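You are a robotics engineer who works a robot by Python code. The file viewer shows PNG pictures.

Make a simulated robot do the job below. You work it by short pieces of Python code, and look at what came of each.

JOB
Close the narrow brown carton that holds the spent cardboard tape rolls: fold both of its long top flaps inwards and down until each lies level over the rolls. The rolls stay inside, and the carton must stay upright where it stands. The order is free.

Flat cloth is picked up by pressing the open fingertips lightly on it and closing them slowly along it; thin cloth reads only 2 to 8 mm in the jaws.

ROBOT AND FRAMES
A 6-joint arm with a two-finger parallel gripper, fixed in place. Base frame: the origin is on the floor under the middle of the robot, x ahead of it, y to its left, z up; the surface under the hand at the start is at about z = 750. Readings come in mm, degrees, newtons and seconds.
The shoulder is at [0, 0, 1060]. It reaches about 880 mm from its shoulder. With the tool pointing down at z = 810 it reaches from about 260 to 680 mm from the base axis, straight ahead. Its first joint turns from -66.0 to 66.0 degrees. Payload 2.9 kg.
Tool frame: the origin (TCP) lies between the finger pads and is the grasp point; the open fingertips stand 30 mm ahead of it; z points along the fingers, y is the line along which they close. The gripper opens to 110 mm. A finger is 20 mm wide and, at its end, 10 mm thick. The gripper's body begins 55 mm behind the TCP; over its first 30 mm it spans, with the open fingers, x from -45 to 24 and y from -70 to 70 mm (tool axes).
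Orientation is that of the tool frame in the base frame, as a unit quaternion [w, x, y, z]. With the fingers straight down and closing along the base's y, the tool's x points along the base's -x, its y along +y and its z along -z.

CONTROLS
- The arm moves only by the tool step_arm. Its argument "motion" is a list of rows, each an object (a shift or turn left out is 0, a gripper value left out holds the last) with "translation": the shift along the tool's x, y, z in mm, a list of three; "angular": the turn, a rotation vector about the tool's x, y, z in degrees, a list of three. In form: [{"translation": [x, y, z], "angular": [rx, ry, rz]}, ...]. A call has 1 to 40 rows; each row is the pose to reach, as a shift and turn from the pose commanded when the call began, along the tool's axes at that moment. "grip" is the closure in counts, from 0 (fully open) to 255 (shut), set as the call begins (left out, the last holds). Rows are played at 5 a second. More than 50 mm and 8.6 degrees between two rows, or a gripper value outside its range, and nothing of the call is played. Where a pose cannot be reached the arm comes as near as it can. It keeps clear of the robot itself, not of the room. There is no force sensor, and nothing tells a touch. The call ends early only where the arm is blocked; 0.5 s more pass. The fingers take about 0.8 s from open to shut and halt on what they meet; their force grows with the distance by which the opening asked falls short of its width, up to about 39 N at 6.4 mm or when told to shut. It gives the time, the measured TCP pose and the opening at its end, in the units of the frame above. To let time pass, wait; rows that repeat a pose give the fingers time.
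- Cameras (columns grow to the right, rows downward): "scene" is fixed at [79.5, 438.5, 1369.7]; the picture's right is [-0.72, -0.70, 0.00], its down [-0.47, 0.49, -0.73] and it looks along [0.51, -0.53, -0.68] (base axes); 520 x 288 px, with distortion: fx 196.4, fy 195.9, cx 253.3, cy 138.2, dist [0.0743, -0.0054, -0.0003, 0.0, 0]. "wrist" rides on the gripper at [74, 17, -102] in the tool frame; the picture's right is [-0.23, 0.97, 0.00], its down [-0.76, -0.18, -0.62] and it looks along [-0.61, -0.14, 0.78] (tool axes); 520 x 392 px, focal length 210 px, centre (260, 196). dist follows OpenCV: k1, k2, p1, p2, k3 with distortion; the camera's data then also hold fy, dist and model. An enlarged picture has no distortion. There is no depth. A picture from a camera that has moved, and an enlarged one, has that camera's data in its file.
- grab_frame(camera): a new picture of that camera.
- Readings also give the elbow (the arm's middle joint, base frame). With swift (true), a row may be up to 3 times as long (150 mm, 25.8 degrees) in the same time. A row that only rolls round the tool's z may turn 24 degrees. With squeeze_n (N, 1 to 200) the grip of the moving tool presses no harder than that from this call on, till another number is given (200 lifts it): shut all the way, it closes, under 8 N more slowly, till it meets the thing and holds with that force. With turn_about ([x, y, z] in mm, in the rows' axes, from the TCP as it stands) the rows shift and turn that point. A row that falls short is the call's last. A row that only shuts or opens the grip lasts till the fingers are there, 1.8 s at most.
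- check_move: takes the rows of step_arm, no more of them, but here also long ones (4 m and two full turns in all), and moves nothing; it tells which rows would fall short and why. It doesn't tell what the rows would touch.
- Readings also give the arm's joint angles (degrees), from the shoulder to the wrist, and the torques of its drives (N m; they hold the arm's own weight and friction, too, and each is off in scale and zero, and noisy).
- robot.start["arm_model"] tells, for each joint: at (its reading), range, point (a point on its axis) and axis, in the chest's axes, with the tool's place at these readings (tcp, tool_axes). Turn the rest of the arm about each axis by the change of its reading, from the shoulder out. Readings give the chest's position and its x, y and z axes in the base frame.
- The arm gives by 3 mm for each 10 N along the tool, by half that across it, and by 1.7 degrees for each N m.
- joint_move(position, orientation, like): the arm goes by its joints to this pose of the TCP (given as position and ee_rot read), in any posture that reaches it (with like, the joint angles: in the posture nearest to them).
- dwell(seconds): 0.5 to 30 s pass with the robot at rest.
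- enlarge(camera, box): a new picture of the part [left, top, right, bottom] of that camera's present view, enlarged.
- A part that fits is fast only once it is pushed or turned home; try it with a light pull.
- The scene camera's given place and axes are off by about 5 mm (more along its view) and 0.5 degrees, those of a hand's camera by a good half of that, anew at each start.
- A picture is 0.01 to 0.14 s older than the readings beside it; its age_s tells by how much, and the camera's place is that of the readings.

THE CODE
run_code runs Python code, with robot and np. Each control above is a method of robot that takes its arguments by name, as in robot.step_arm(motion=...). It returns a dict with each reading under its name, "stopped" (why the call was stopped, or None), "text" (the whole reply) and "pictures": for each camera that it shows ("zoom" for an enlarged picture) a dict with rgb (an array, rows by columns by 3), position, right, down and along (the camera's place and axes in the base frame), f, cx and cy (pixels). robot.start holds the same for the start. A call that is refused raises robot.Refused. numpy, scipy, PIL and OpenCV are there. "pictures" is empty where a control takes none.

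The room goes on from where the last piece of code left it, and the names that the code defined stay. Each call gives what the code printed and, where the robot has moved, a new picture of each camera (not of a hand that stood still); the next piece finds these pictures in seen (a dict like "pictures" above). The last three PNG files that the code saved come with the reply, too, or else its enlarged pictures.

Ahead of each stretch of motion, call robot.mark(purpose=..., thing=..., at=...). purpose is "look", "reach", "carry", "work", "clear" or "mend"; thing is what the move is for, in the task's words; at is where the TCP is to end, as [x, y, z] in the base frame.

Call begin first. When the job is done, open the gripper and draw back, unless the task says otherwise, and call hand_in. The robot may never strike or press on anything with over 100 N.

Request:
begin()

```text
The code runs in /workdir/runs/start0.
clock: 0.0
position: [232.9, 293.1, 1201.7]
ee_rot: [0.0, 0.0, 1.0, 0.0]
gripper_width: 110.0
joint angles: [-51.6, 4.9, 0.0, 94.2, 0.0, 80.9, 51.6]
joint torques: [-0.24, -8.33, -0.06, -6.21, -0.13, 0.07, -0.02]
elbow: [33.8, 46.4, 1424.0]
chest position: [-0.4, 0.7, 1060.4]
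chest axes: [[1.0, 0.0, 0.0], [0.0, 1.0, 0.0], [0.0, 0.0, 1.0]]
at 0 s; pictures: scene, wrist
```

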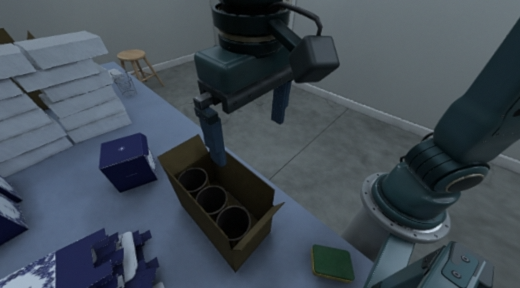

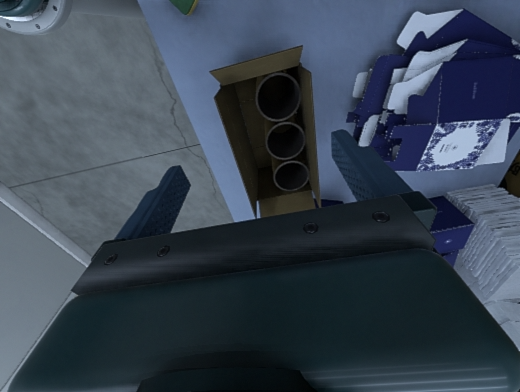

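```python
import json
s=robot.start
for k,v in s.items():
    if k!='pictures': print(k, v)
for c,p in s['pictures'].items():
    print(c,{k:(v if k!='rgb' else v.shape) for k,v in p.items()})
z1=robot.enlarge(camera='scene',box=[140,120,300,280])
z2=robot.enlarge(camera='wrist',box=[180,30,360,230])
for z in (z1,z2):
    print(z['text'])
    for c,p in z['pictures'].items():
        print(c,{k:(v if k!='rgb' else v.shape) for k,v in p.items()})
```

```text
stopped None
text clock: 0.0
position: [232.9, 293.1, 1201.7]
ee_rot: [0.0, 0.0, 1.0, 0.0]
gripper_width: 110.0
joint angles: [-51.6, 4.9, 0.0, 94.2, 0.0, 80.9, 51.6]
joint torques: [-0.24, -8.33, -0.06, -6.21, -0.13, 0.07, -0.02]
elbow: [33.8, 46.4, 1424.0]
chest position: [-0.4, 0.7, 1060.4]
chest axes: [[1.0, 0.0, 0.0], [0.0, 1.0, 0.0], [0.0, 0.0, 1.0]]
clock 0.0
position [232.9, 293.1, 1201.7]
ee_rot [0.0, 0.0, 1.0, 0.0]
gripper_width 110.0
joint angles [-51.6, 4.9, 0.0, 94.2, 0.0, 80.9, 51.6]
joint torques [-0.24, -8.33, -0.06, -6.21, -0.13, 0.07, -0.02]
elbow [33.8, 46.4, 1424.0]
chest position [-0.4, 0.7, 1060.4]
chest axes [[1.0, 0.0, 0.0], [0.0, 1.0, 0.0], [0.0, 0.0, 1.0]]
arm_model {'at': [-51.56, 4.9, 0.0, 94.18, -0.04, 80.92, 51.59], 'range': [[-64.0, 64.0], [-84.0, 118.0], [0.0, 0.0], [2.0, 147.0], [-84.0, 84.0], [-115.0, 115.0], [-172.0, 172.0]], 'point': [[0.0, 0.0, -119.0], [0.0, 0.0, 0.0], [5.8, 7.4, 109.8], [37.5, 47.3, 363.4], [195.2, 245.9, 352.3], [232.4, 292.8, 342.8], [232.4, 292.8, 276.8]], 'axis': [[0.0, 0.0, -1.0], [-0.7832, 0.6218, 0.0], [0.0, 0.0, 0.0], [-0.7832, 0.6218, 0.0], [-0.0981, -0.1235, -0.9875], [-0.7837, 0.6212, 0.0001], [-0.0001, 0.0001, -1.0]], 'slides': [False, False, False, False, False, False, False], 'tcp': [232.4, 292.8, 141.8], 'tool_axes': [[-1.0, -0.0001, 0.0001], [-0.0001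, 1.0, 0.0001], [-0.0001, 0.0001, -1.0]]}
scene {'position': array([  79.5,  438.5, 1369.7]), 'right': array([-0.7183, -0.6957,  0.    ]), 'down': array([-0.473 ,  0.4884, -0.7334]), 'along': array([ 0.5102, -0.5268, -0.6798]), 'f': 196.4, 'cx': 253.3, 'cy': 138.2, 'fy': 195.9, 'dist': array([ 0.0743, -0.0054, -0.0003,  0.    ,  0.    ]), 'model': 'radial', 'age_s': 0.109, 'rgb': (288, 520, 3)}
wrist {'position': array([ 158.7,  310.5, 1303.7]), 'right': array([2.280e-01, 9.737e-01, 1.000e-04]), 'down': array([ 0.7633, -0.1788,  0.6209]), 'along': array([ 0.6046, -0.1415, -0.7839]), 'f': 210.0, 'cx': 260.0, 'cy': 196.0, 'age_s': 0.08, 'rgb': (392, 520, 3)}
1.86 times; it has an f, cx and cy of its own
zoom {'position': array([  79.5,  438.5, 1369.7]), 'right': array([-0.7183, -0.6957,  0.    ]), 'down': array([-0.473 ,  0.4884, -0.7334]), 'along': array([ 0.5102, -0.5268, -0.6798]), 'f': 365.0, 'cx': 319.6, 'cy': 33.7, 'age_s': 0.109, 'rgb': (289, 520, 3)}
1.96 times; it has an f, cx and cy of its own
zoom {'position': array([ 158.7,  310.5, 1303.7]), 'right': array([2.280e-01, 9.737e-01, 1.000e-04]), 'down': array([ 0.7633, -0.1788,  0.6209]), 'along': array([ 0.6046, -0.1415, -0.7839]), 'f': 411.6, 'cx': 240.4, 'cy': 325.4, 'age_s': 0.08, 'rgb': (392, 520, 3)}
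at 0 s; pictures: 002_zoom.png, 003_zoom.png
```

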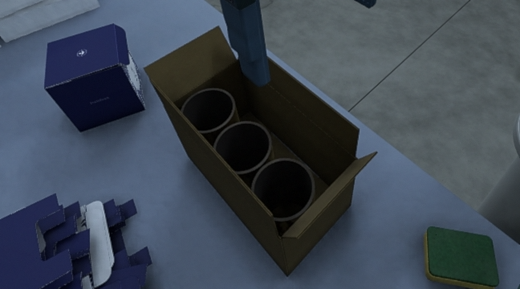

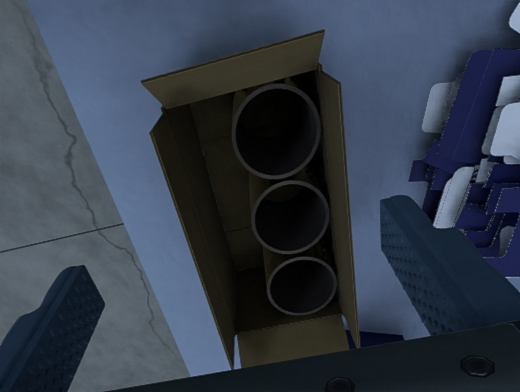

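```python
from PIL import Image, ImageDraw
import cv2
def bright(rgb,g=0.6):
    return (255*np.clip((rgb/255.0)*1.3,0,1)**g).astype(np.uint8)
def save(p,name,scale=2,g=0.6):
    im=Image.fromarray(bright(p['rgb'],g)); im=im.resize((im.width*scale,im.height*scale),Image.LANCZOS); im.save(name)
Z={}
Z['s1']=robot.enlarge(camera='scene',box=[150,128,290,206])['pictures']['zoom']
Z['s2']=robot.enlarge(camera='scene',box=[160,196,300,274])['pictures']['zoom']
Z['w0']=robot.enlarge(camera='wrist',box=[180,35,350,225])['pictures']['zoom']
for k in Z: 
    save(Z[k],k+'.png'); print(k,{a:b for a,b in Z[k].items() if a in('f','cx','cy')},Z[k]['rgb'].shape)
```

```text
s1 {'f': 731.7, 'cx': 380.4, 'cy': 38.0} (289, 520, 3)
s2 {'f': 742.4, 'cx': 345.2, 'cy': -212.2} (289, 520, 3)
w0 {'f': 433.2, 'cx': 249.7, 'cy': 332.2} (392, 520, 3)
at 0 s; pictures: s1.png, s2.png, w0.png
```

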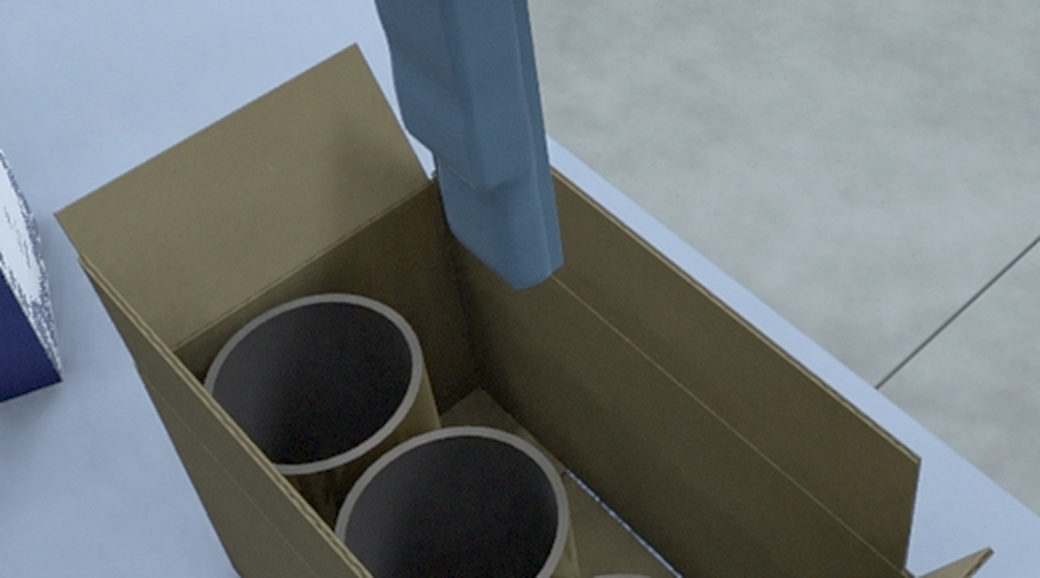

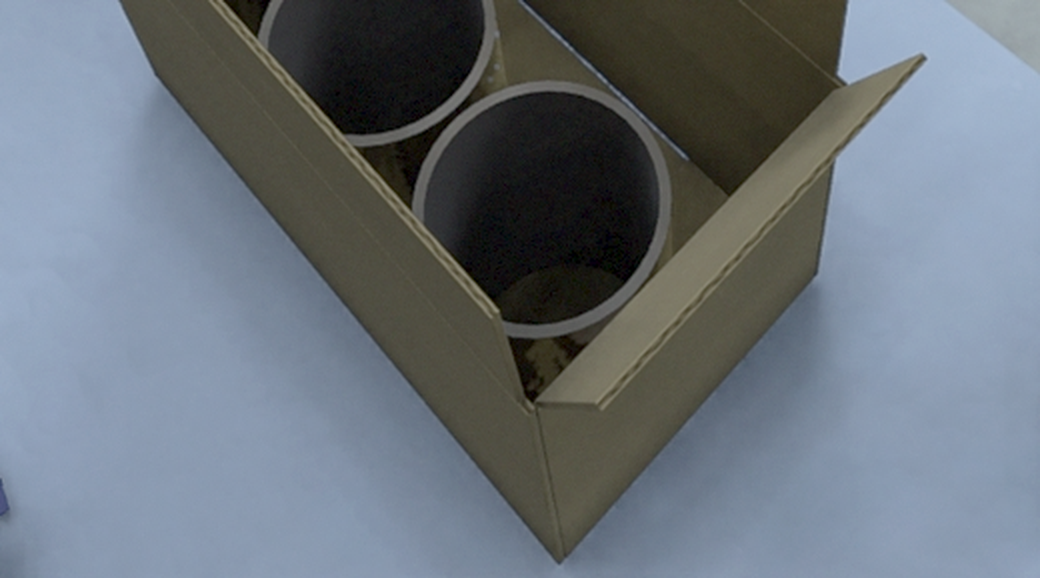

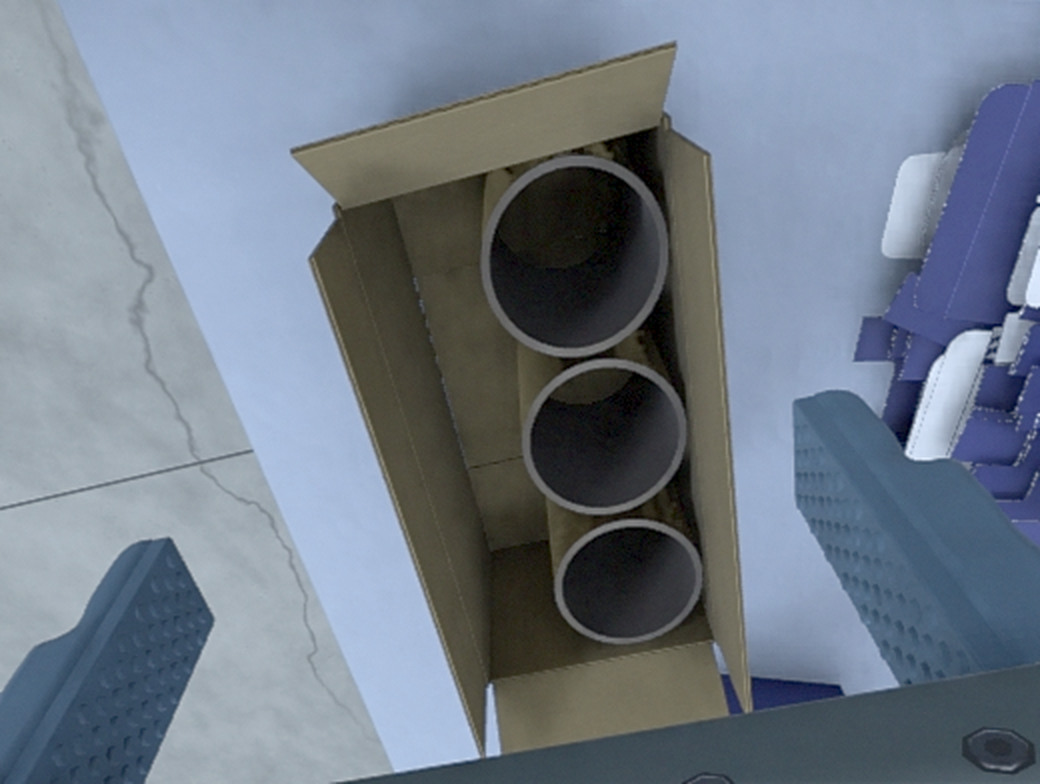

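```python
def ray(p,u,v,scale=2):
    u=(u+0.5)/scale-0.5; v=(v+0.5)/scale-0.5
    d=p['along']+p['right']*(u-p['cx'])/p['f']+p['down']*(v-p['cy'])/p.get('fy',p['f'])
    return np.array(p['position'],float),d/np.linalg.norm(d)
def tri(*rs):
    A=np.zeros((3,3));b=np.zeros(3)
    for o,d in rs:
        M=np.eye(3)-np.outer(d,d);A+=M;b+=M@o
    x=np.linalg.solve(A,b)
    return x,[round(float(np.linalg.norm(np.cross(x-o,d))),1) for o,d in rs]
def onz(r,z):
    o,d=r; return o+d*(z-o[2])/d[2]
def proj(p,X,scale=2):
    X=np.array(X,float)-p['position']; z=X@p['along']
    return np.array([(p['cx']+p['f']*(X@p['right'])/z+0.5)*scale-0.5,(p['cy']+p.get('fy',p['f'])*(X@p['down'])/z+0.5)*scale-0.5])
np.set_printoptions(precision=1,suppress=True)
w,s1,s2=Z['w0'],Z['s1'],Z['s2']
pairs={'nearflap tip -y':((w,292,151),(s2,924,57)),'nearflap tip +y':((w,676,43),(s2,601,407)),
'near hinge -y':((w,342,210),(s2,843,85)),'near hinge +y':((w,662,125),(s2,535,403)),
'-y flap near top':((w,312,259),(s1,919,460)),'+y flap near top':((w,708,153),(s2,497,312)),
'+y flap far top':((w,750,712),(s1,81,258)),'far hinge -y':((w,490,682),(s1,430,180)),'far hinge +y':((w,714,640),(s1,172,351))}
for k,(a,b) in pairs.items():
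    print(k,*tri(ray(*a),ray(*b)))
for n,q in {'near+y':(561,563),'near-y':(817,274),'far+y':(157,76)}.items():
    print(n,onz(ray(s2,*q),750))
print('roll1',tri(ray(w,575,256),ray(s2,542,208)))
print('roll3',tri(ray(w,628,580),ray(s1,313,383)))
print('far flap tips',[onz(ray(s1,*q),z) for q in [(55,215),(357,43)] for z in (890,900,910)])
```

```text
nearflap tip -y [185.7 233.  974.1] [1.0, 1.0]
nearflap tip +y [186.5 360.8 967.7] [0.4, 0.4]
near hinge -y [213.  232.2 921.9] [1.7, 1.7]
near hinge +y [216.3 361.7 908.8] [0.3, 0.3]
-y flap near top [216.2 230.6 986.1] [1.0, 1.0]
+y flap near top [217.3 366.1 980.5] [0.1, 0.1]
+y flap far top [467.7 366.9 983.5] [3.8, 3.8]
far hinge -y [468.  233.4 921.2] [2.7, 2.7]
far hinge +y [447.4 357.7 944.1] [1.7, 1.7]
near+y [216.8 363.5 750. ]
near-y [216.7 223.  750. ]
far+y [486.9 363.5 750. ]
roll1 (array([257.7, 321. , 903.5]), [0.9, 0.9])
roll3 (array([426.9, 320.7, 906.5]), [2.8, 2.8])
far flap tips [array([599.5, 345.8, 890. ]), array([588.6, 347.7, 900. ]), array([577.8, 349.7, 910. ]), array([600.1, 188.3, 890. ]), array([589.2, 193.5, 900. ]), array([578.3, 198.8, 910. ])]
at 0 s; pictures: none, as the robot has not moved
```

```python
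cmd=np.array([232.9,293.1,1201.7])
Rt=np.diag([-1.,1.,-1.])
def play(pts,**kw):
    global cmd
    rows=[{'translation':[float(a) for a in Rt.T@(np.array(p)-cmd)]} for p in pts]
    r=robot.step_arm(motion=rows,**kw)
    if r['stopped'] is None: cmd=np.array(pts[-1],float)
    print('cmd',cmd,'pos',r['position'],r['ee_rot'],'w',r['gripper_width'],'stopped',r['stopped'],'tq',r['joint torques'],'t',r['clock'])
    return r
def ease(n):
    t=np.arange(1,n+1)/n
    return 0.5-0.5*np.cos(np.pi*t)
def line(a,b,n): return [np.array(a)+(np.array(b)-np.array(a))*s for s in ease(n)]
goal=np.array([342,392,1055.])
pts=line(cmd,goal,9)
print(robot.check_move(motion=[{'translation':[float(a) for a in Rt.T@(np.array(p)-cmd)]} for p in pts+[[342,392,990],[342,310,935],[342,200,1050],[342,200,990],[342,285,935]]])['text'])
robot.mark(purpose='reach',thing='left long top flap of the carton',at=[342,392,1055])
r=play(pts,grip=255)
Z['w1']=r['pictures'].get('wrist')
print(r['pictures'].keys())
```

```text
every row is in reach
cmd [ 342.  392. 1055.] pos [342.4, 391.3, 1055.9] [-0.001, -0.001, 1.0, -0.002] w 0.1 stopped None tq [-0.11, -14.34, 0.24, -5.78, -0.08, -0.02, -0.05] t 2.2
dict_keys([])
at 2 s; pictures: scene, wrist
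```

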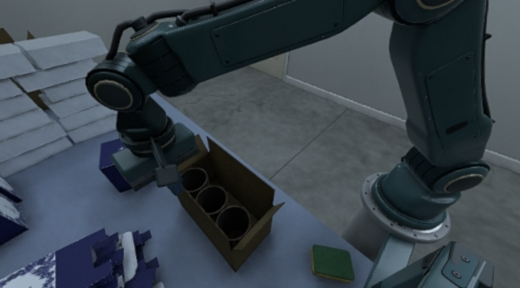

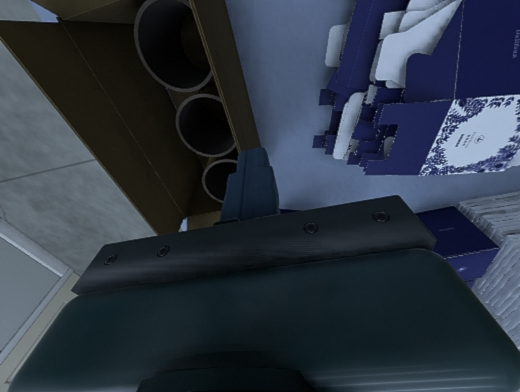

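```python
Z['w1']=seen['wrist']; print({k:v for k,v in Z['w1'].items() if k!='rgb'})
Z['w1a']=robot.enlarge(camera='wrist',box=[0,0,260,196])['pictures']['zoom']
Z['w1b']=robot.enlarge(camera='wrist',box=[130,130,290,250])['pictures']['zoom']
Z['s3']=robot.enlarge(camera='scene',box=[160,125,300,203])['pictures']['zoom']
for k in ('w1a','w1b','s3'): save(Z[k],k+'.png',g=0.5)
```

```text
{'position': array([ 268.2,  411.2, 1156.8]), 'right': array([ 0.2,  1. , -0. ]), 'down': array([ 0.8, -0.2,  0.6]), 'along': array([ 0.6, -0.1, -0.8]), 'f': 210.0, 'cx': 260.0, 'cy': 196.0, 'age_s': 0.082}
at 2 s; pictures: w1a.png, w1b.png, s3.png
```

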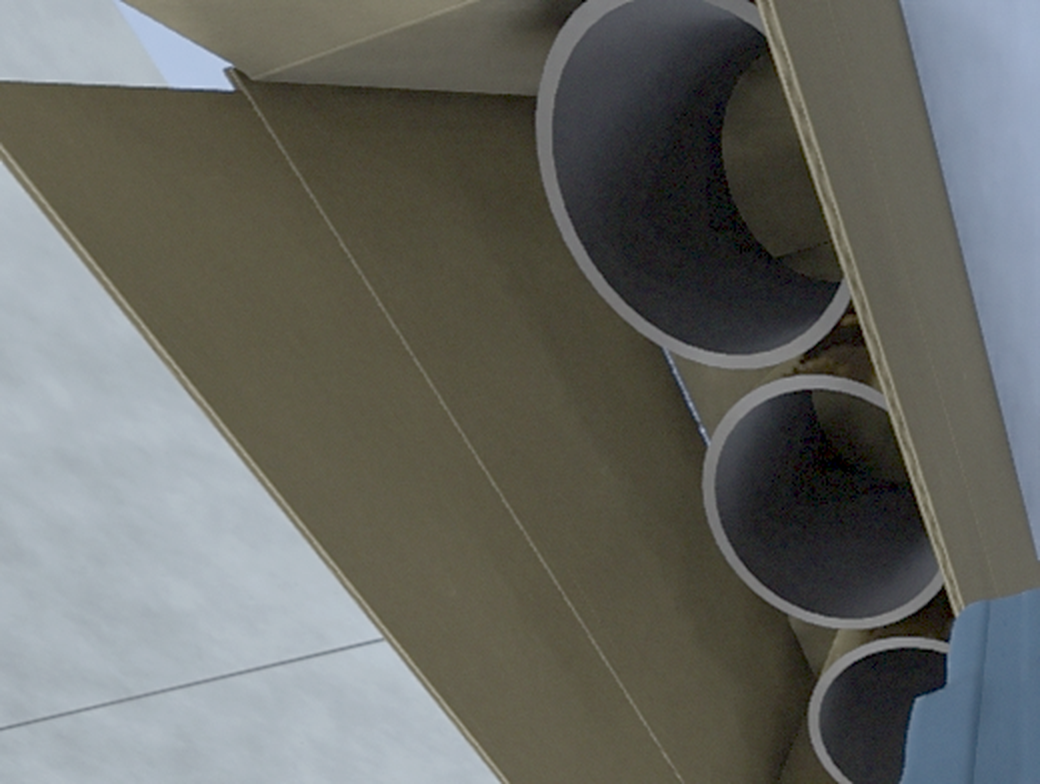

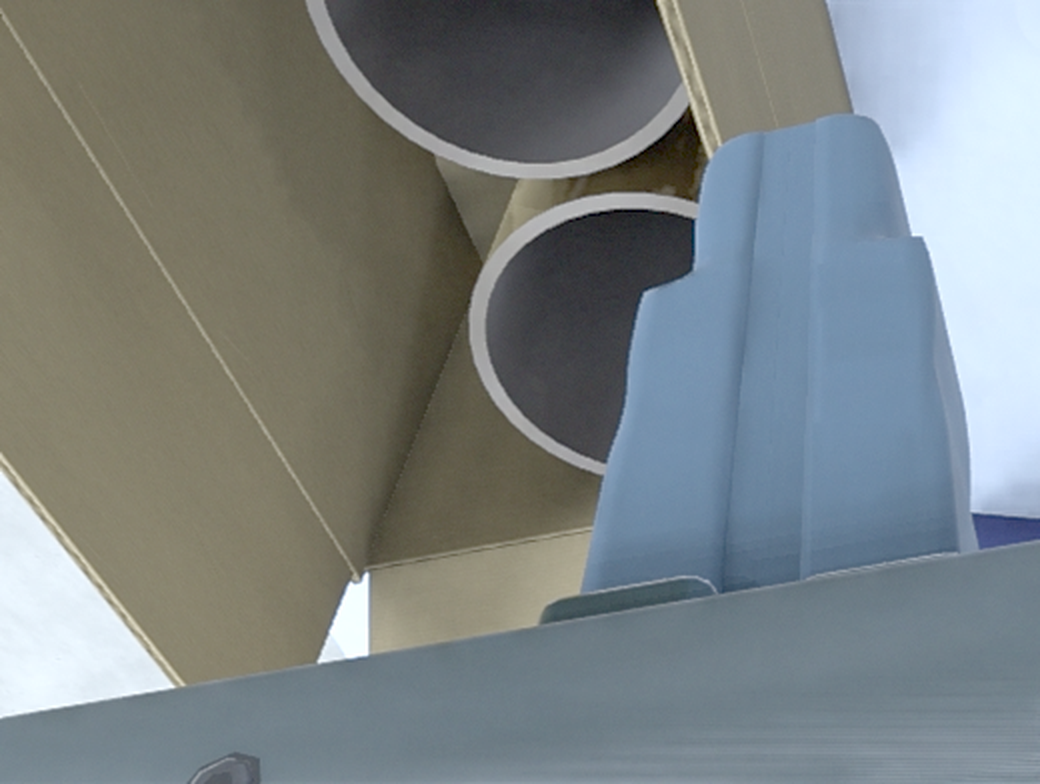

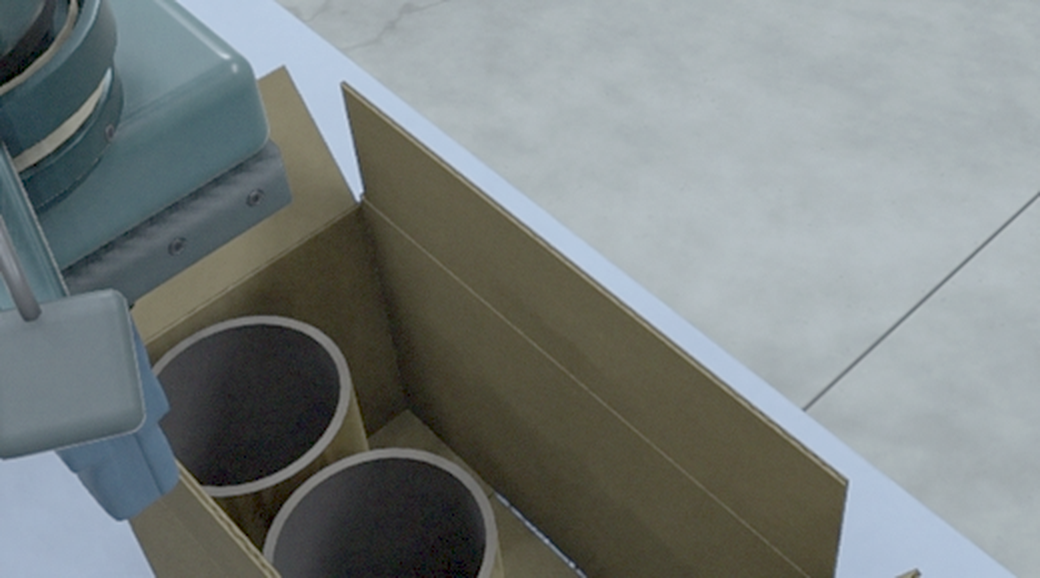

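```python
from scipy.optimize import least_squares
from scipy.spatial.transform import Rotation as Rot
def adj(p,e):
    R=Rot.from_rotvec(np.radians(e[3:])).as_matrix()
    q=dict(p); q['position']=p['position']+e[:3]
    for k in('right','down','along'): q[k]=R@p[k]
    return q
def model(q):
    cx,cy,yaw,L,W,H,F,am,ap,zt,zr=q[:11]
    c,s=np.cos(np.radians(yaw)),np.sin(np.radians(yaw))
    P=lambda a,b,z: np.array([cx+c*a-s*b,cy+s*a+c*b,z])
    M={}
    for n,sx in(('n',-1),('f',1)):
        for m,sy,a in(('m',-1,am),('p',1,ap)):
            M['H'+m+n]=P(sx*L/2,sy*W/2,H)
            M['T'+m+n]=P(sx*(L/2-q[11]),sy*(W/2-F*np.sin(np.radians(a))),H+F*np.cos(np.radians(a)))
            M['B'+m+n]=P(sx*(L/2+1),sy*(W/2+1.5),zt)
    return M
pobs=[('w0','Hmn',337,209),('w1a','Hmn',233,72),('s2','Hmn',840,82),('w0','Hmf',488,684),('w1b','Hmf',358,580),('s3','Hmf',362,198),
('w0','Tmn',312,259),('s1','Tmn',919,460),('s3','Tmn',847,483),('w0','Tmf',483,757),('s3','Tmf',344,83),
('w0','Hpn',665,117),('s2','Hpn',531,408),('w0','Tpn',708,153),('s2','Tpn',497,312),('w0','Tpf',750,712),('s1','Tpf',81,258),
('s2','Bpn',561,563),('s2','Bmn',817,274),('s2','Bpf',157,76)]
lobs=[('w1a','Tpn','Tpf',763,0),('w1a','Tpn','Tpf',956,605),('w1a','Tmn','Tmf',0,150),('w1a','Tmn','Tmf',505,783),('w1b','Tmn','Tmf',181,686),('w1a','Bpn','Bpf',902,0),('w1a','Bpn','Bpf',1038,580)]
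def cam(k,q): return adj(Z[k],q[12:18] if k[0]=='s' else q[18:24])
def res(q):
    M=model(q); r=[]
    for k,n,u,v in pobs:
        p=cam(k,q); d=np.linalg.norm(M[n]-p['position'])
        r+=list((proj(p,M[n])-[u,v])/(2*p['f'])*d/1.0)
    for k,a,b,u,v in lobs:
        o,d=ray(cam(k,q),u,v); n=np.cross(d,M[b]-M[a]); n/=np.linalg.norm(n); r.append((M[a]-o)@n/0.8)
    r+=list(q[12:15]/4)+list(q[15:18]/0.4)+list(q[18:21]/2)+list(q[21:24]/0.25)+[(q[9]-750)/5,(q[10]-900)/100,(q[11]-1)/2]
    return np.array(r)
q0=np.r_[342,297,0,253,132,918,66,0,0,750,900,1,np.zeros(12)]
sol=least_squares(res,q0); q=sol.x
sd=np.sqrt(np.diag(np.linalg.inv(sol.jac.T@sol.jac)))
for n,a,b in zip('cx cy yaw L W H F am ap zt zr ins'.split(),q,sd): print(n,round(a,1),round(b,1))
print(q[12:],sol.fun)
for k,v in model(q).items(): print(k,v)
print('roll2',tri(ray(cam('w0',q),605,437),ray(cam('w1a',q),832,502)))
print('roll1',tri(ray(cam('w0',q),575,256),ray(cam('s2',q),542,208)))
print('fingertip in scene',proj(cam('s3',q),[332.4,401.3,1025.9]),proj(cam('s3',q),[332.4,381.3,1025.9]),proj(cam('s3',q),[352.4,401.3,1025.9]))
print('fingertip in wrist',proj(cam('w1b',q),[332.4,401.3,1025.9]),proj(cam('w1b',q),[332.4,381.3,1025.9]))
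```

```text
cx 351.5 2.2
cy 296.9 2.2
yaw -0.1 0.2
L 268.2 1.1
W 138.2 0.7
H 900.7 2.0
F 67.5 0.9
am -1.4 0.6
ap -2.5 0.5
zt 744.0 2.6
zr 900.0 100.0
ins 3.3 0.5
[ 2.5  3.  -3.6  0.1  0.3 -0.  -0.6 -0.7  1.9  0.2 -0.2 -0.1] [ 0.6 -0.9 -0.7  0.2  0.1  0.7  0.3  0.1 -0.6 -1.8 -0.3 -0.4 -0.6 -0.7
  0.1 -0.4 -0.1 -0.7  0.2  1.4  0.2  0.6  1.1  0.9 -0.1 -0.6  0.   0.3
 -0.7  0.5 -0.6  1.2  0.5  0.6 -0.1  0.3  0.2 -0.2 -0.  -0.3  0.1 -0.2
  0.1 -0.5 -0.7  2.3 -1.6  0.6  0.7 -0.9  0.3  0.7 -0.1 -0.3 -0.4  0.9
  0.9 -0.9 -0.2 -1.2  0.   1.2]
Hmn [217.3 228.  900.7]
Tmn [220.6 226.3 968.2]
Bmn [216.3 226.5 744. ]
Hpn [217.5 366.2 900.7]
Tpn [220.9 369.1 968.1]
Bpn [216.5 367.7 744. ]
Hmf [485.5 227.6 900.7]
Tmf [482.2 225.9 968.2]
Bmf [486.5 226.1 744. ]
Hpf [485.7 365.9 900.7]
Tpf [482.4 368.8 968.1]
Bpf [486.7 367.4 744. ]
roll2 (array([349.2, 322. , 887.9]), [1.0, 1.0])
roll1 (array([263. , 322.1, 886.4]), [0.4, 0.4])
fingertip in scene [102.2 519. ] [170. 471.] [ 63.6 472.5]
fingertip in wrist [898.1 130.5] [716.6 169.2]
at 2 s; pictures: none, as the robot has not moved
```

```python
XC=351.;HZ=901.;YP=366.;YM=228.
def arc(side,th,rho,t=1.0):
    h=YP if side>0 else YM; a=np.radians(th)
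    return np.array([XC,h+side*(-rho*np.sin(a)+t*np.cos(a)+10),HZ+rho*np.cos(a)+t*np.sin(a)+30])
rho=lambda th: 59-5*np.clip(th,0,90)/90
pre=[[343,392,1050],[346,393,1035],[349,393,1015],[351,392,999],[351,388,991]]
robot.mark(purpose='reach',thing='left long top flap of the carton',at=[351,388,991])
pts=pre+[arc(1,th,rho(th)) for th in (-5,0,5,11,17,22,25)]
robot.mark(purpose='work',thing='left long top flap of the carton',at=[float(a) for a in pts[-1]])
r=play(pts)
```

```text
cmd [351.  352.6 983.6] pos [350.4, 352.5, 983.8] [-0.001, -0.001, 1.0, -0.001] w 0.1 stopped None tq [0.4, -14.42, -0.06, -4.79, -0.02, 0.15, -0.06] t 4.9
at 5 s; pictures: scene, wrist
```

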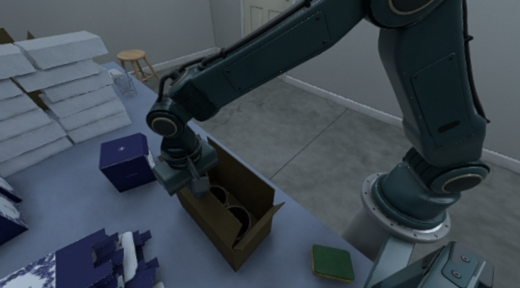

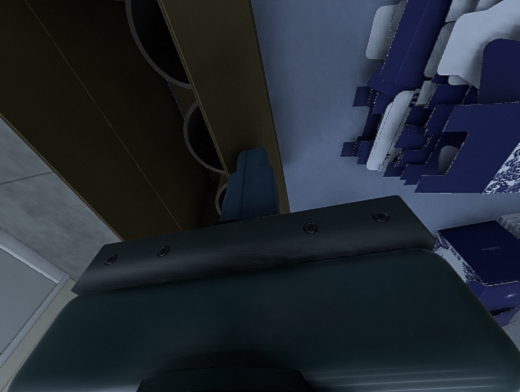

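```python
def overlay(k,name,am=None,ap=None,g=0.5,scale=2):
    p=cam(k,q); qq=q.copy()
    if am is not None: qq[7]=am
    if ap is not None: qq[8]=ap
    M=model(qq)
    im=Image.fromarray(bright(Z[k]['rgb'],g)); im=im.resize((im.width*scale,im.height*scale),Image.LANCZOS); d=ImageDraw.Draw(im)
    E=[('Hmn','Hmf'),('Hpn','Hpf'),('Tmn','Tmf'),('Tpn','Tpf'),('Hmn','Tmn'),('Hpn','Tpn'),('Bpn','Bpf'),('Bpn','Bmn'),('Bpn','Hpn')]
    for a,b in E:
        for s in np.linspace(0,1,max(4,int(np.linalg.norm(M[a]-M[b])/10))):
            X=M[a]+(M[b]-M[a])*s
            if (X-p['position'])@p['along']>10:
                u,v=proj(p,X); d.ellipse([u-1.5,v-1.5,u+1.5,v+1.5],fill=(255,0,0) if a[0]=='T' else (0,255,0))
    im.save(name)
def look(tag,am=None,ap=None):
    Z['s'+tag]=robot.enlarge(camera='scene',box=[160,196,300,274])['pictures']['zoom']
    Z['w'+tag]=robot.enlarge(camera='wrist',box=[60,0,380,240])['pictures']['zoom']
    overlay('s'+tag,'s.png',am,ap); overlay('w'+tag,'w.png',am,ap)
look('4',ap=25)
```

```text
at 5 s; pictures: s.png, w.png
```

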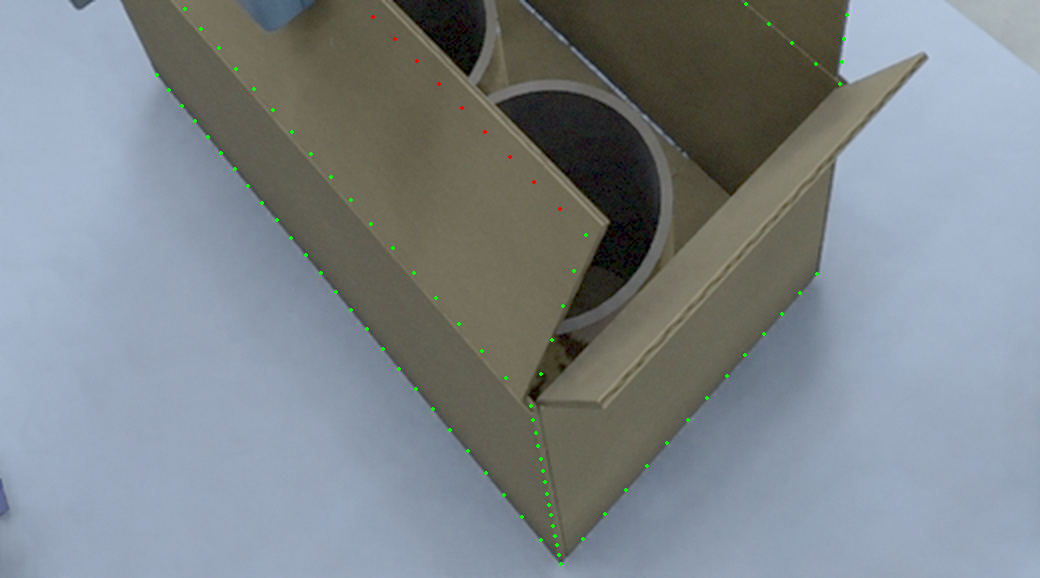

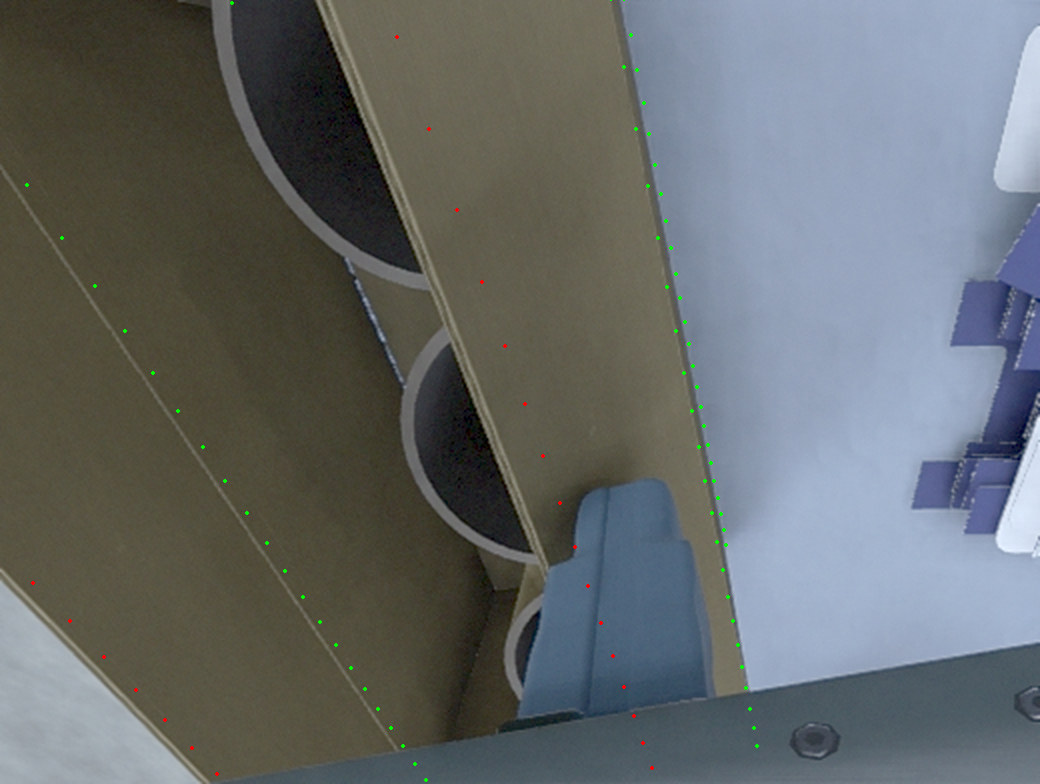

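```python
def yz_line(k,uv):
    o,d=ray(cam(k,q),*uv); return o[1:],d[1:]/np.linalg.norm(d[1:])
def isect(*ls):
    A=[];b=[]
    for o,d in ls:
        n=np.array([-d[1],d[0]]);A.append(n);b.append(n@o)
    return np.linalg.lstsq(np.array(A),np.array(b),rcond=None)[0]
def on_circle(l,c,R):
    o,d=l; f=o-np.array(c); B=f@d; D=B*B-(f@f-R*R)
    return [o+d*(-B+s*np.sqrt(max(D,0))) for s in(-1,1)]
print('tip',isect(yz_line('w4',(324,0)),yz_line('w4',(545,568)),yz_line('s4',(388,0)),yz_line('s4',(606,222))))
print('outer hinge edge',isect(yz_line('w4',(612,0)),yz_line('w4',(745,690)),yz_line('s4',(524,400)),yz_line('s4',(172,0))))
print('-y tip',isect(yz_line('w4',(0,577)),yz_line('w4',(208,782)),yz_line('s3',(847,483))))
print('-y hinge',isect(yz_line('w4',(0,166)),yz_line('w4',(397,748)),yz_line('s4',(742,0))))
Z['w4b']=robot.enlarge(camera='wrist',box=[200,130,310,230])['pictures']['zoom']
Z['s4b']=robot.enlarge(camera='scene',box=[165,170,252,219])['pictures']['zoom']
for k in('w4b','s4b'):
    p=cam(k,q); im=Image.fromarray(bright(Z[k]['rgb'],.5)); im=im.resize((im.width*2,im.height*2),Image.LANCZOS); d=ImageDraw.Draw(im)
    T=np.array([350.4,352.5,983.8])
    for dx in(-10,10):
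      for dy in(-10,10):
        for dz in(-30,-20,-10,0):
            u,v=proj(p,T+[dx,dy,dz]); d.ellipse([u-2,v-2,u+2,v+2],fill=(255,0,0) if dx<0 else (255,255,0))
    im.save(k+'.png')
```

```text
tip [339.8 993.2]
outer hinge edge [365.7 894.3]
-y tip [231.2 976.2]
-y hinge [231.9 909.8]
at 5 s; pictures: w4b.png, s4b.png
```

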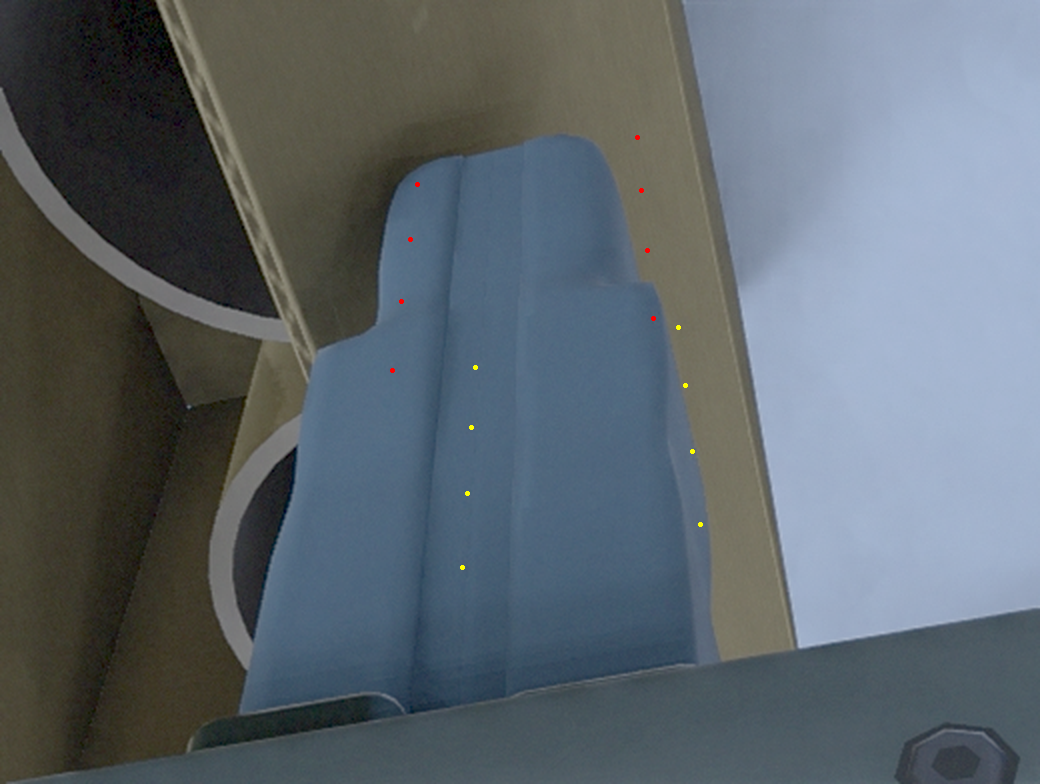

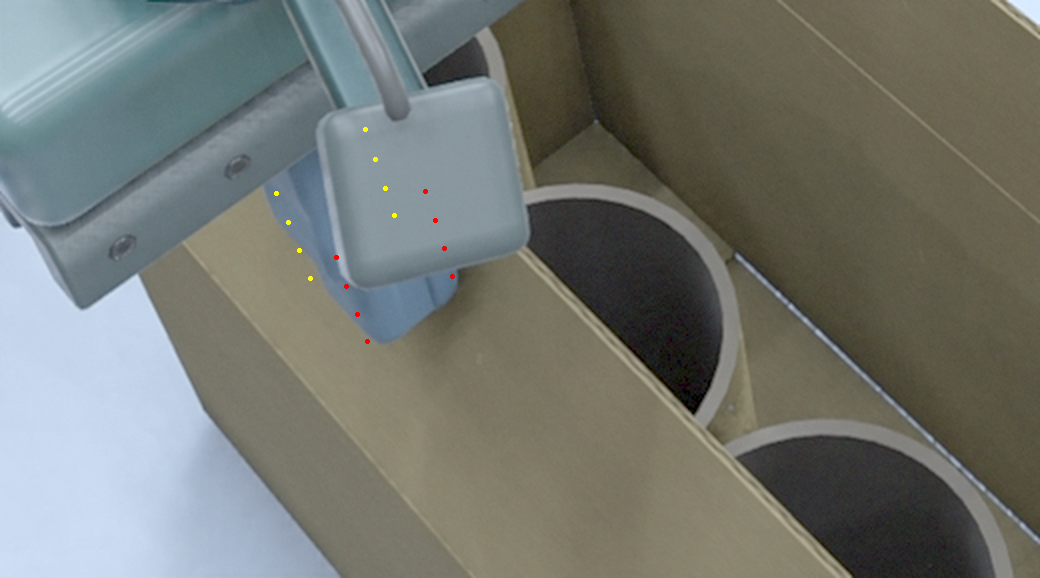

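```python
tipobs=[('w4b',[340.9,352.5,953.8],493,150),('s4b',[340.9,352.5,953.8],419,323),('w1b',[332.9,391.3,1025.9],789,127),('s3',[332.9,391.3,1025.9],148,504)]
lobs2=[('w4','Tmn','Tmf',0,577),('w4','Tmn','Tmf',208,782),('w4','Hmn','Hmf',0,166),('w4','Hmn','Hmf',397,748),('w1a','Hmn','Hmf',245,90),('w1a','Hmn','Hmf',683,783),('w4','Hpn','Hpf',612,0),('w4','Hpn','Hpf',742,690)]
def res2(x):
    r=list(res(x)); M=model(x)
    for k,X,u,v in tipobs:
        p=cam(k,x); d=np.linalg.norm(np.array(X)-p['position'])
        r+=list((proj(p,X)-[u,v])/(2*p['f'])*d/0.8)
    for k,a,b,u,v in lobs2:
        o,d=ray(cam(k,x),u,v); n=np.cross(d,M[b]-M[a]); n/=np.linalg.norm(n); r.append((M[a]-o)@n/1.5)
    return np.array(r)
sol=least_squares(res2,q); q=sol.x
sd=np.sqrt(np.diag(np.linalg.inv(sol.jac.T@sol.jac)))
for n,a,b in zip('cx cy yaw L W H F am ap zt zr ins'.split(),q,sd): print(n,round(a,1),round(b,1))
print(q[12:],sol.fun)
for k,v in model(q).items(): print(k,v)
print('roll2',tri(ray(cam('w0',q),605,437),ray(cam('w1a',q),832,502)))
print('roll1',tri(ray(cam('w0',q),575,256),ray(cam('s2',q),542,208)))
M=model(q); c=(M['Hpn']+M['Hpf'])[1:]/2
for k,uv in(('w4',(324,0)),('w4',(545,568)),('s4',(388,0)),('s4',(606,222))):
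    P=on_circle(yz_line(k,uv),c,q[6])[0]; print(k,P,np.degrees(np.arctan2(c[0]-P[0],P[1]-c[1])))
```

```text
cx 354.4 1.1
cy 297.6 0.8
yaw -0.1 0.2
L 268.3 1.1
W 138.1 0.6
H 902.8 1.8
F 67.5 0.9
am -1.4 0.6
ap -2.8 0.5
zt 746.1 2.5
zr 900.0 100.0
ins 3.3 0.5
[ 5.3  3.9 -1.4  0.1  0.3 -0.1  1.3  1.2  3.1  0.  -0.4 -0. ] [ 0.7 -1.1 -1.3  0.6  0.1  0.8  0.3 -0.  -0.9 -1.7 -0.4 -0.3 -0.6 -0.6
  0.  -0.2 -0.1 -0.6 -0.   1.4  0.   0.7  1.4  1.  -0.  -0.6  0.5  0.6
 -0.9  0.8 -0.6  1.6  0.3  0.9 -0.   0.3  0.2 -0.1  0.1 -0.3  0.6  0.4
  0.8 -0.  -0.3  2.2 -1.5  1.3  1.  -0.3  0.3  0.7 -0.2  0.6  0.6  1.5
  0.1 -1.5 -0.1 -0.8  0.   1.1  1.4 -1.1  1.1 -0.8 -0.   0.7 -0.7 -0.3
 -1.9 -1.4 -1.2 -1.2  0.6  0.3  0.5 -0.5]
Hmn [220.1 228.9 902.8]
Tmn [223.4 227.2 970.2]
Bmn [219.1 227.4 746.1]
Hpn [220.4 367.  902.8]
Tpn [223.7 370.2 970.2]
Bpn [219.4 368.5 746.1]
Hmf [488.4 228.3 902.8]
Tmf [485.1 226.6 970.2]
Bmf [489.4 226.8 746.1]
Hpf [488.7 366.4 902.8]
Tpf [485.4 369.7 970.2]
Bpf [489.7 367.9 746.1]
roll2 (array([352.3, 322.8, 888.9]), [1.2, 1.2])
roll1 (array([265.9, 322.7, 888.1]), [0.5, 0.5])
w4 [330.  959.4] 32.91548779443076
w4 [329.9 959.3] 33.049150780856735
s4 [330.6 959.8] 32.38340977884522
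s4 [331.1 960.1] 31.826422787284837
at 5 s; pictures: none, as the robot has not moved
```

```python
HZ=903.;YP=367.;YM=228.7
pts=[arc(1,th,rho(th),2.0) for th in (30,36,44,53,62,70,77,83,87,89)]
robot.mark(purpose='work',thing='left long top flap of the carton',at=[float(a) for a in pts[-1]])
r=play(pts)
def angle(k,uv,side):
    M=model(q); m='p' if side>0 else 'm'; c=(M['H'+m+'n']+M['H'+m+'f'])[1:]/2
    return [(P,round(float(np.degrees(np.arctan2(side*(c[0]-P[0]),P[1]-c[1]))),1)) for P in on_circle(yz_line(k,uv),c,q[6])]
look('5',ap=90)
```

```text
cmd [351.  323.  935.9] pos [350.4, 324.0, 936.6] [-0.001, -0.002, 1.0, -0.001] w 0.1 stopped None tq [0.32, -12.92, -0.12, -4.21, -0.05, 0.22, 0.03] t 7.2
at 7 s; pictures: scene, wrist, s.png, w.png
```

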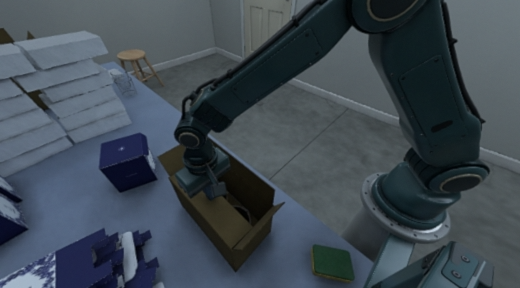

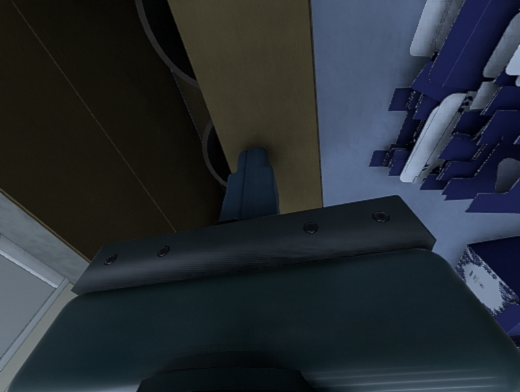

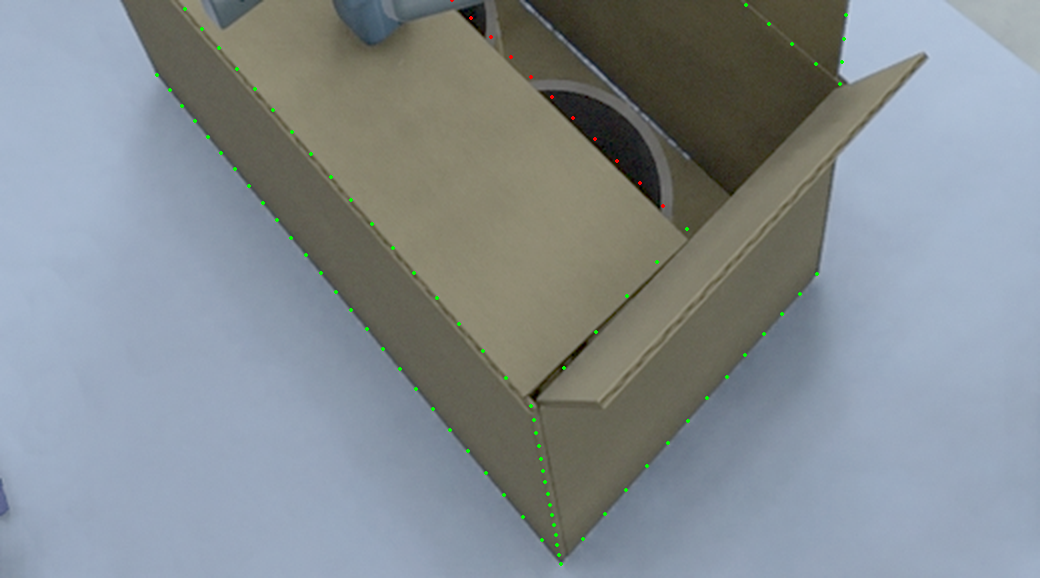

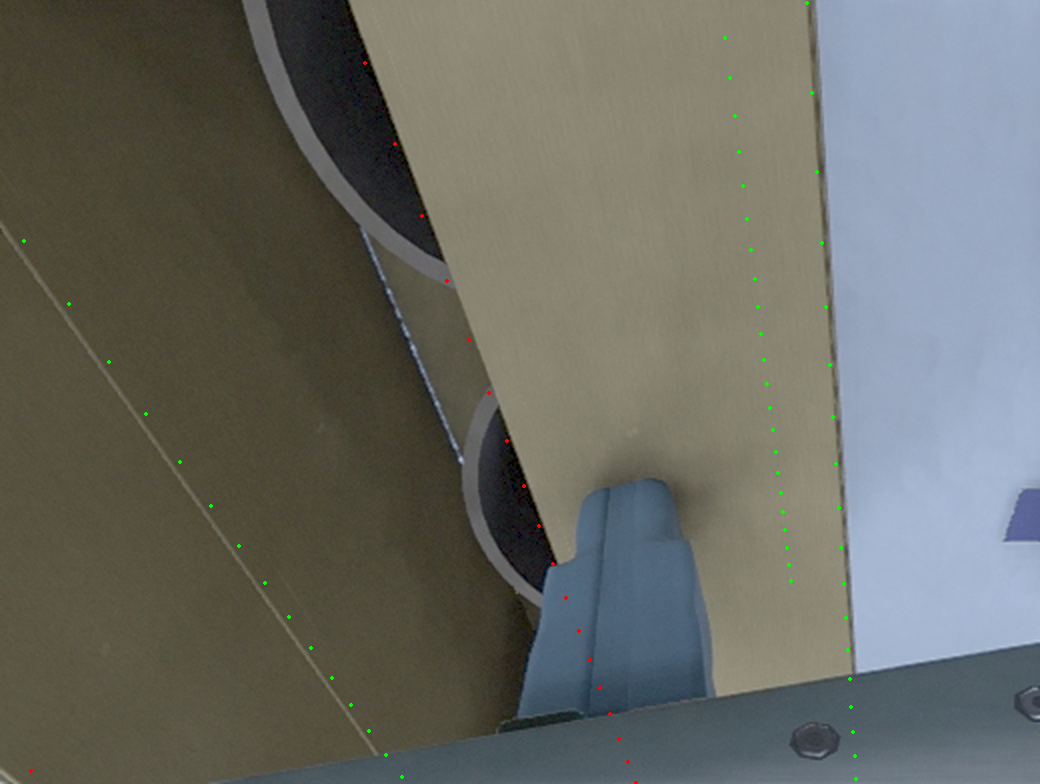

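```python
for k,uv in(('w5',(349,0)),('w5',(558,563)),('s5',(459,12)),('s5',(686,238))): print(k,angle(k,uv,1))
print('corner tip', [onz(ray(cam('s5',q),687,239),z) for z in (898,900,903,905)])
print('corner hinge', [onz(ray(cam('s5',q),528,396),z) for z in (900,903,905)])
Z['s5b']=robot.enlarge(camera='scene',box=[212,205,299,254])['pictures']['zoom']; save(Z['s5b'],'s5b.png',g=.5)
Z['s5c']=robot.enlarge(camera='scene',box=[155,150,242,199])['pictures']['zoom']; save(Z['s5c'],'s5c.png',g=.5)
```

```text
w5 [(array([312.8, 943.3]), 53.0), (array([299.4, 898.6]), 93.5)]
w5 [(array([312.5, 942.9]), 53.5), (array([299.3, 899.3]), 92.9)]
s5 [(array([313.1, 943.8]), 52.6), (array([299.4, 898.6]), 93.6)]
s5 [(array([314.6, 945.7]), 50.5), (array([299.6, 895.9]), 95.8)]
corner tip [array([222.7, 300.2, 898. ]), array([222.1, 300.8, 900. ]), array([221.2, 301.7, 903. ]), array([220.6, 302.3, 905. ])]
corner hinge [array([223.8, 365.3, 900. ]), array([222.9, 365.8, 903. ]), array([222.3, 366.1, 905. ])]
at 7 s; pictures: s5b.png, s5c.png
```

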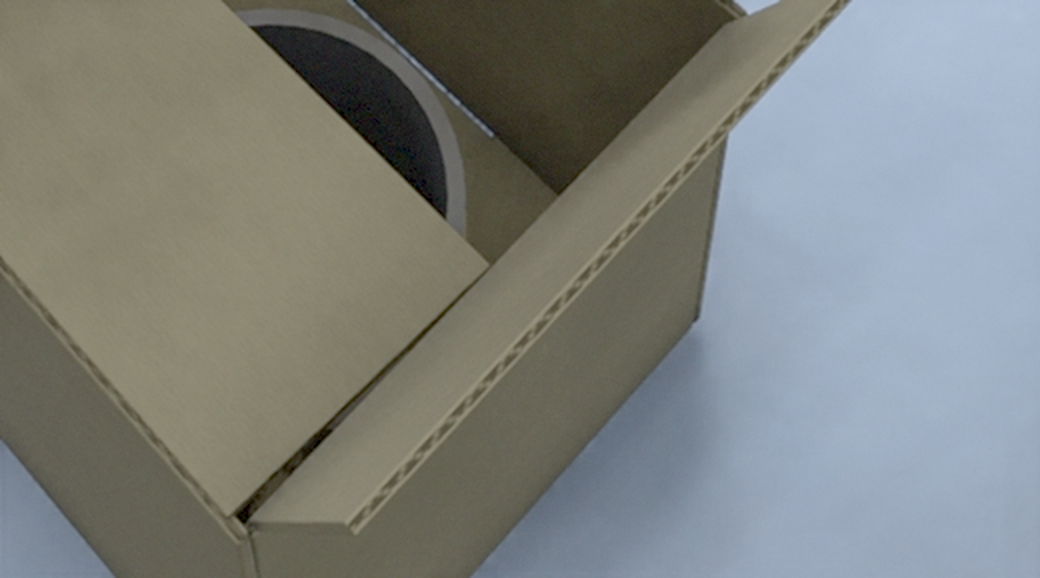

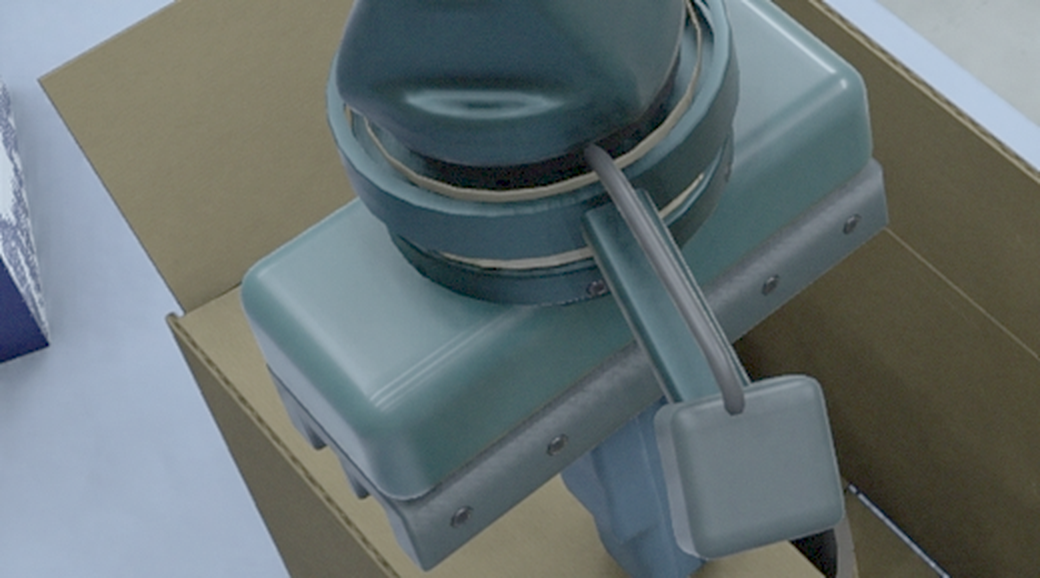

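```python
from scipy.interpolate import CubicSpline
def spline(way,n):
    way=np.array(way,float); s=np.r_[0,np.cumsum(np.linalg.norm(np.diff(way,axis=0),axis=1))]
    cs=CubicSpline(s/s[-1],way,bc_type='natural'); return list(cs(ease(n)))
pts=spline([cmd,[351,320,965],[351,296,1008],[351,250,1027],[351,212,1021],[351,202,1000]],11)
print(np.array(pts))
robot.mark(purpose='reach',thing='right long top flap of the carton',at=[351,202,1000])
r=play(pts)
look('6',ap=90)
```

```text
[[ 351.   322.8  939.8]
 [ 351.   322.1  951. ]
 [ 351.   319.1  968.5]
 [ 351.   310.3  990.1]
 [ 351.   293.8 1009.9]
 [ 351.   270.4 1022.4]
 [ 351.   243.1 1027.8]
 [ 351.   219.4 1025.6]
 [ 351.   207.5 1014.8]
 [ 351.   203.2 1004. ]
 [ 351.   202.  1000. ]]
cmd [ 351.  202. 1000.] pos [351.4, 202.3, 999.5] [-0.001, -0.002, 1.0, -0.001] w 0.1 stopped None tq [-0.06, -11.13, -0.15, -4.55, -0.03, -0.04, -0.04] t 9.9
at 10 s; pictures: scene, wrist, s.png, w.png
```

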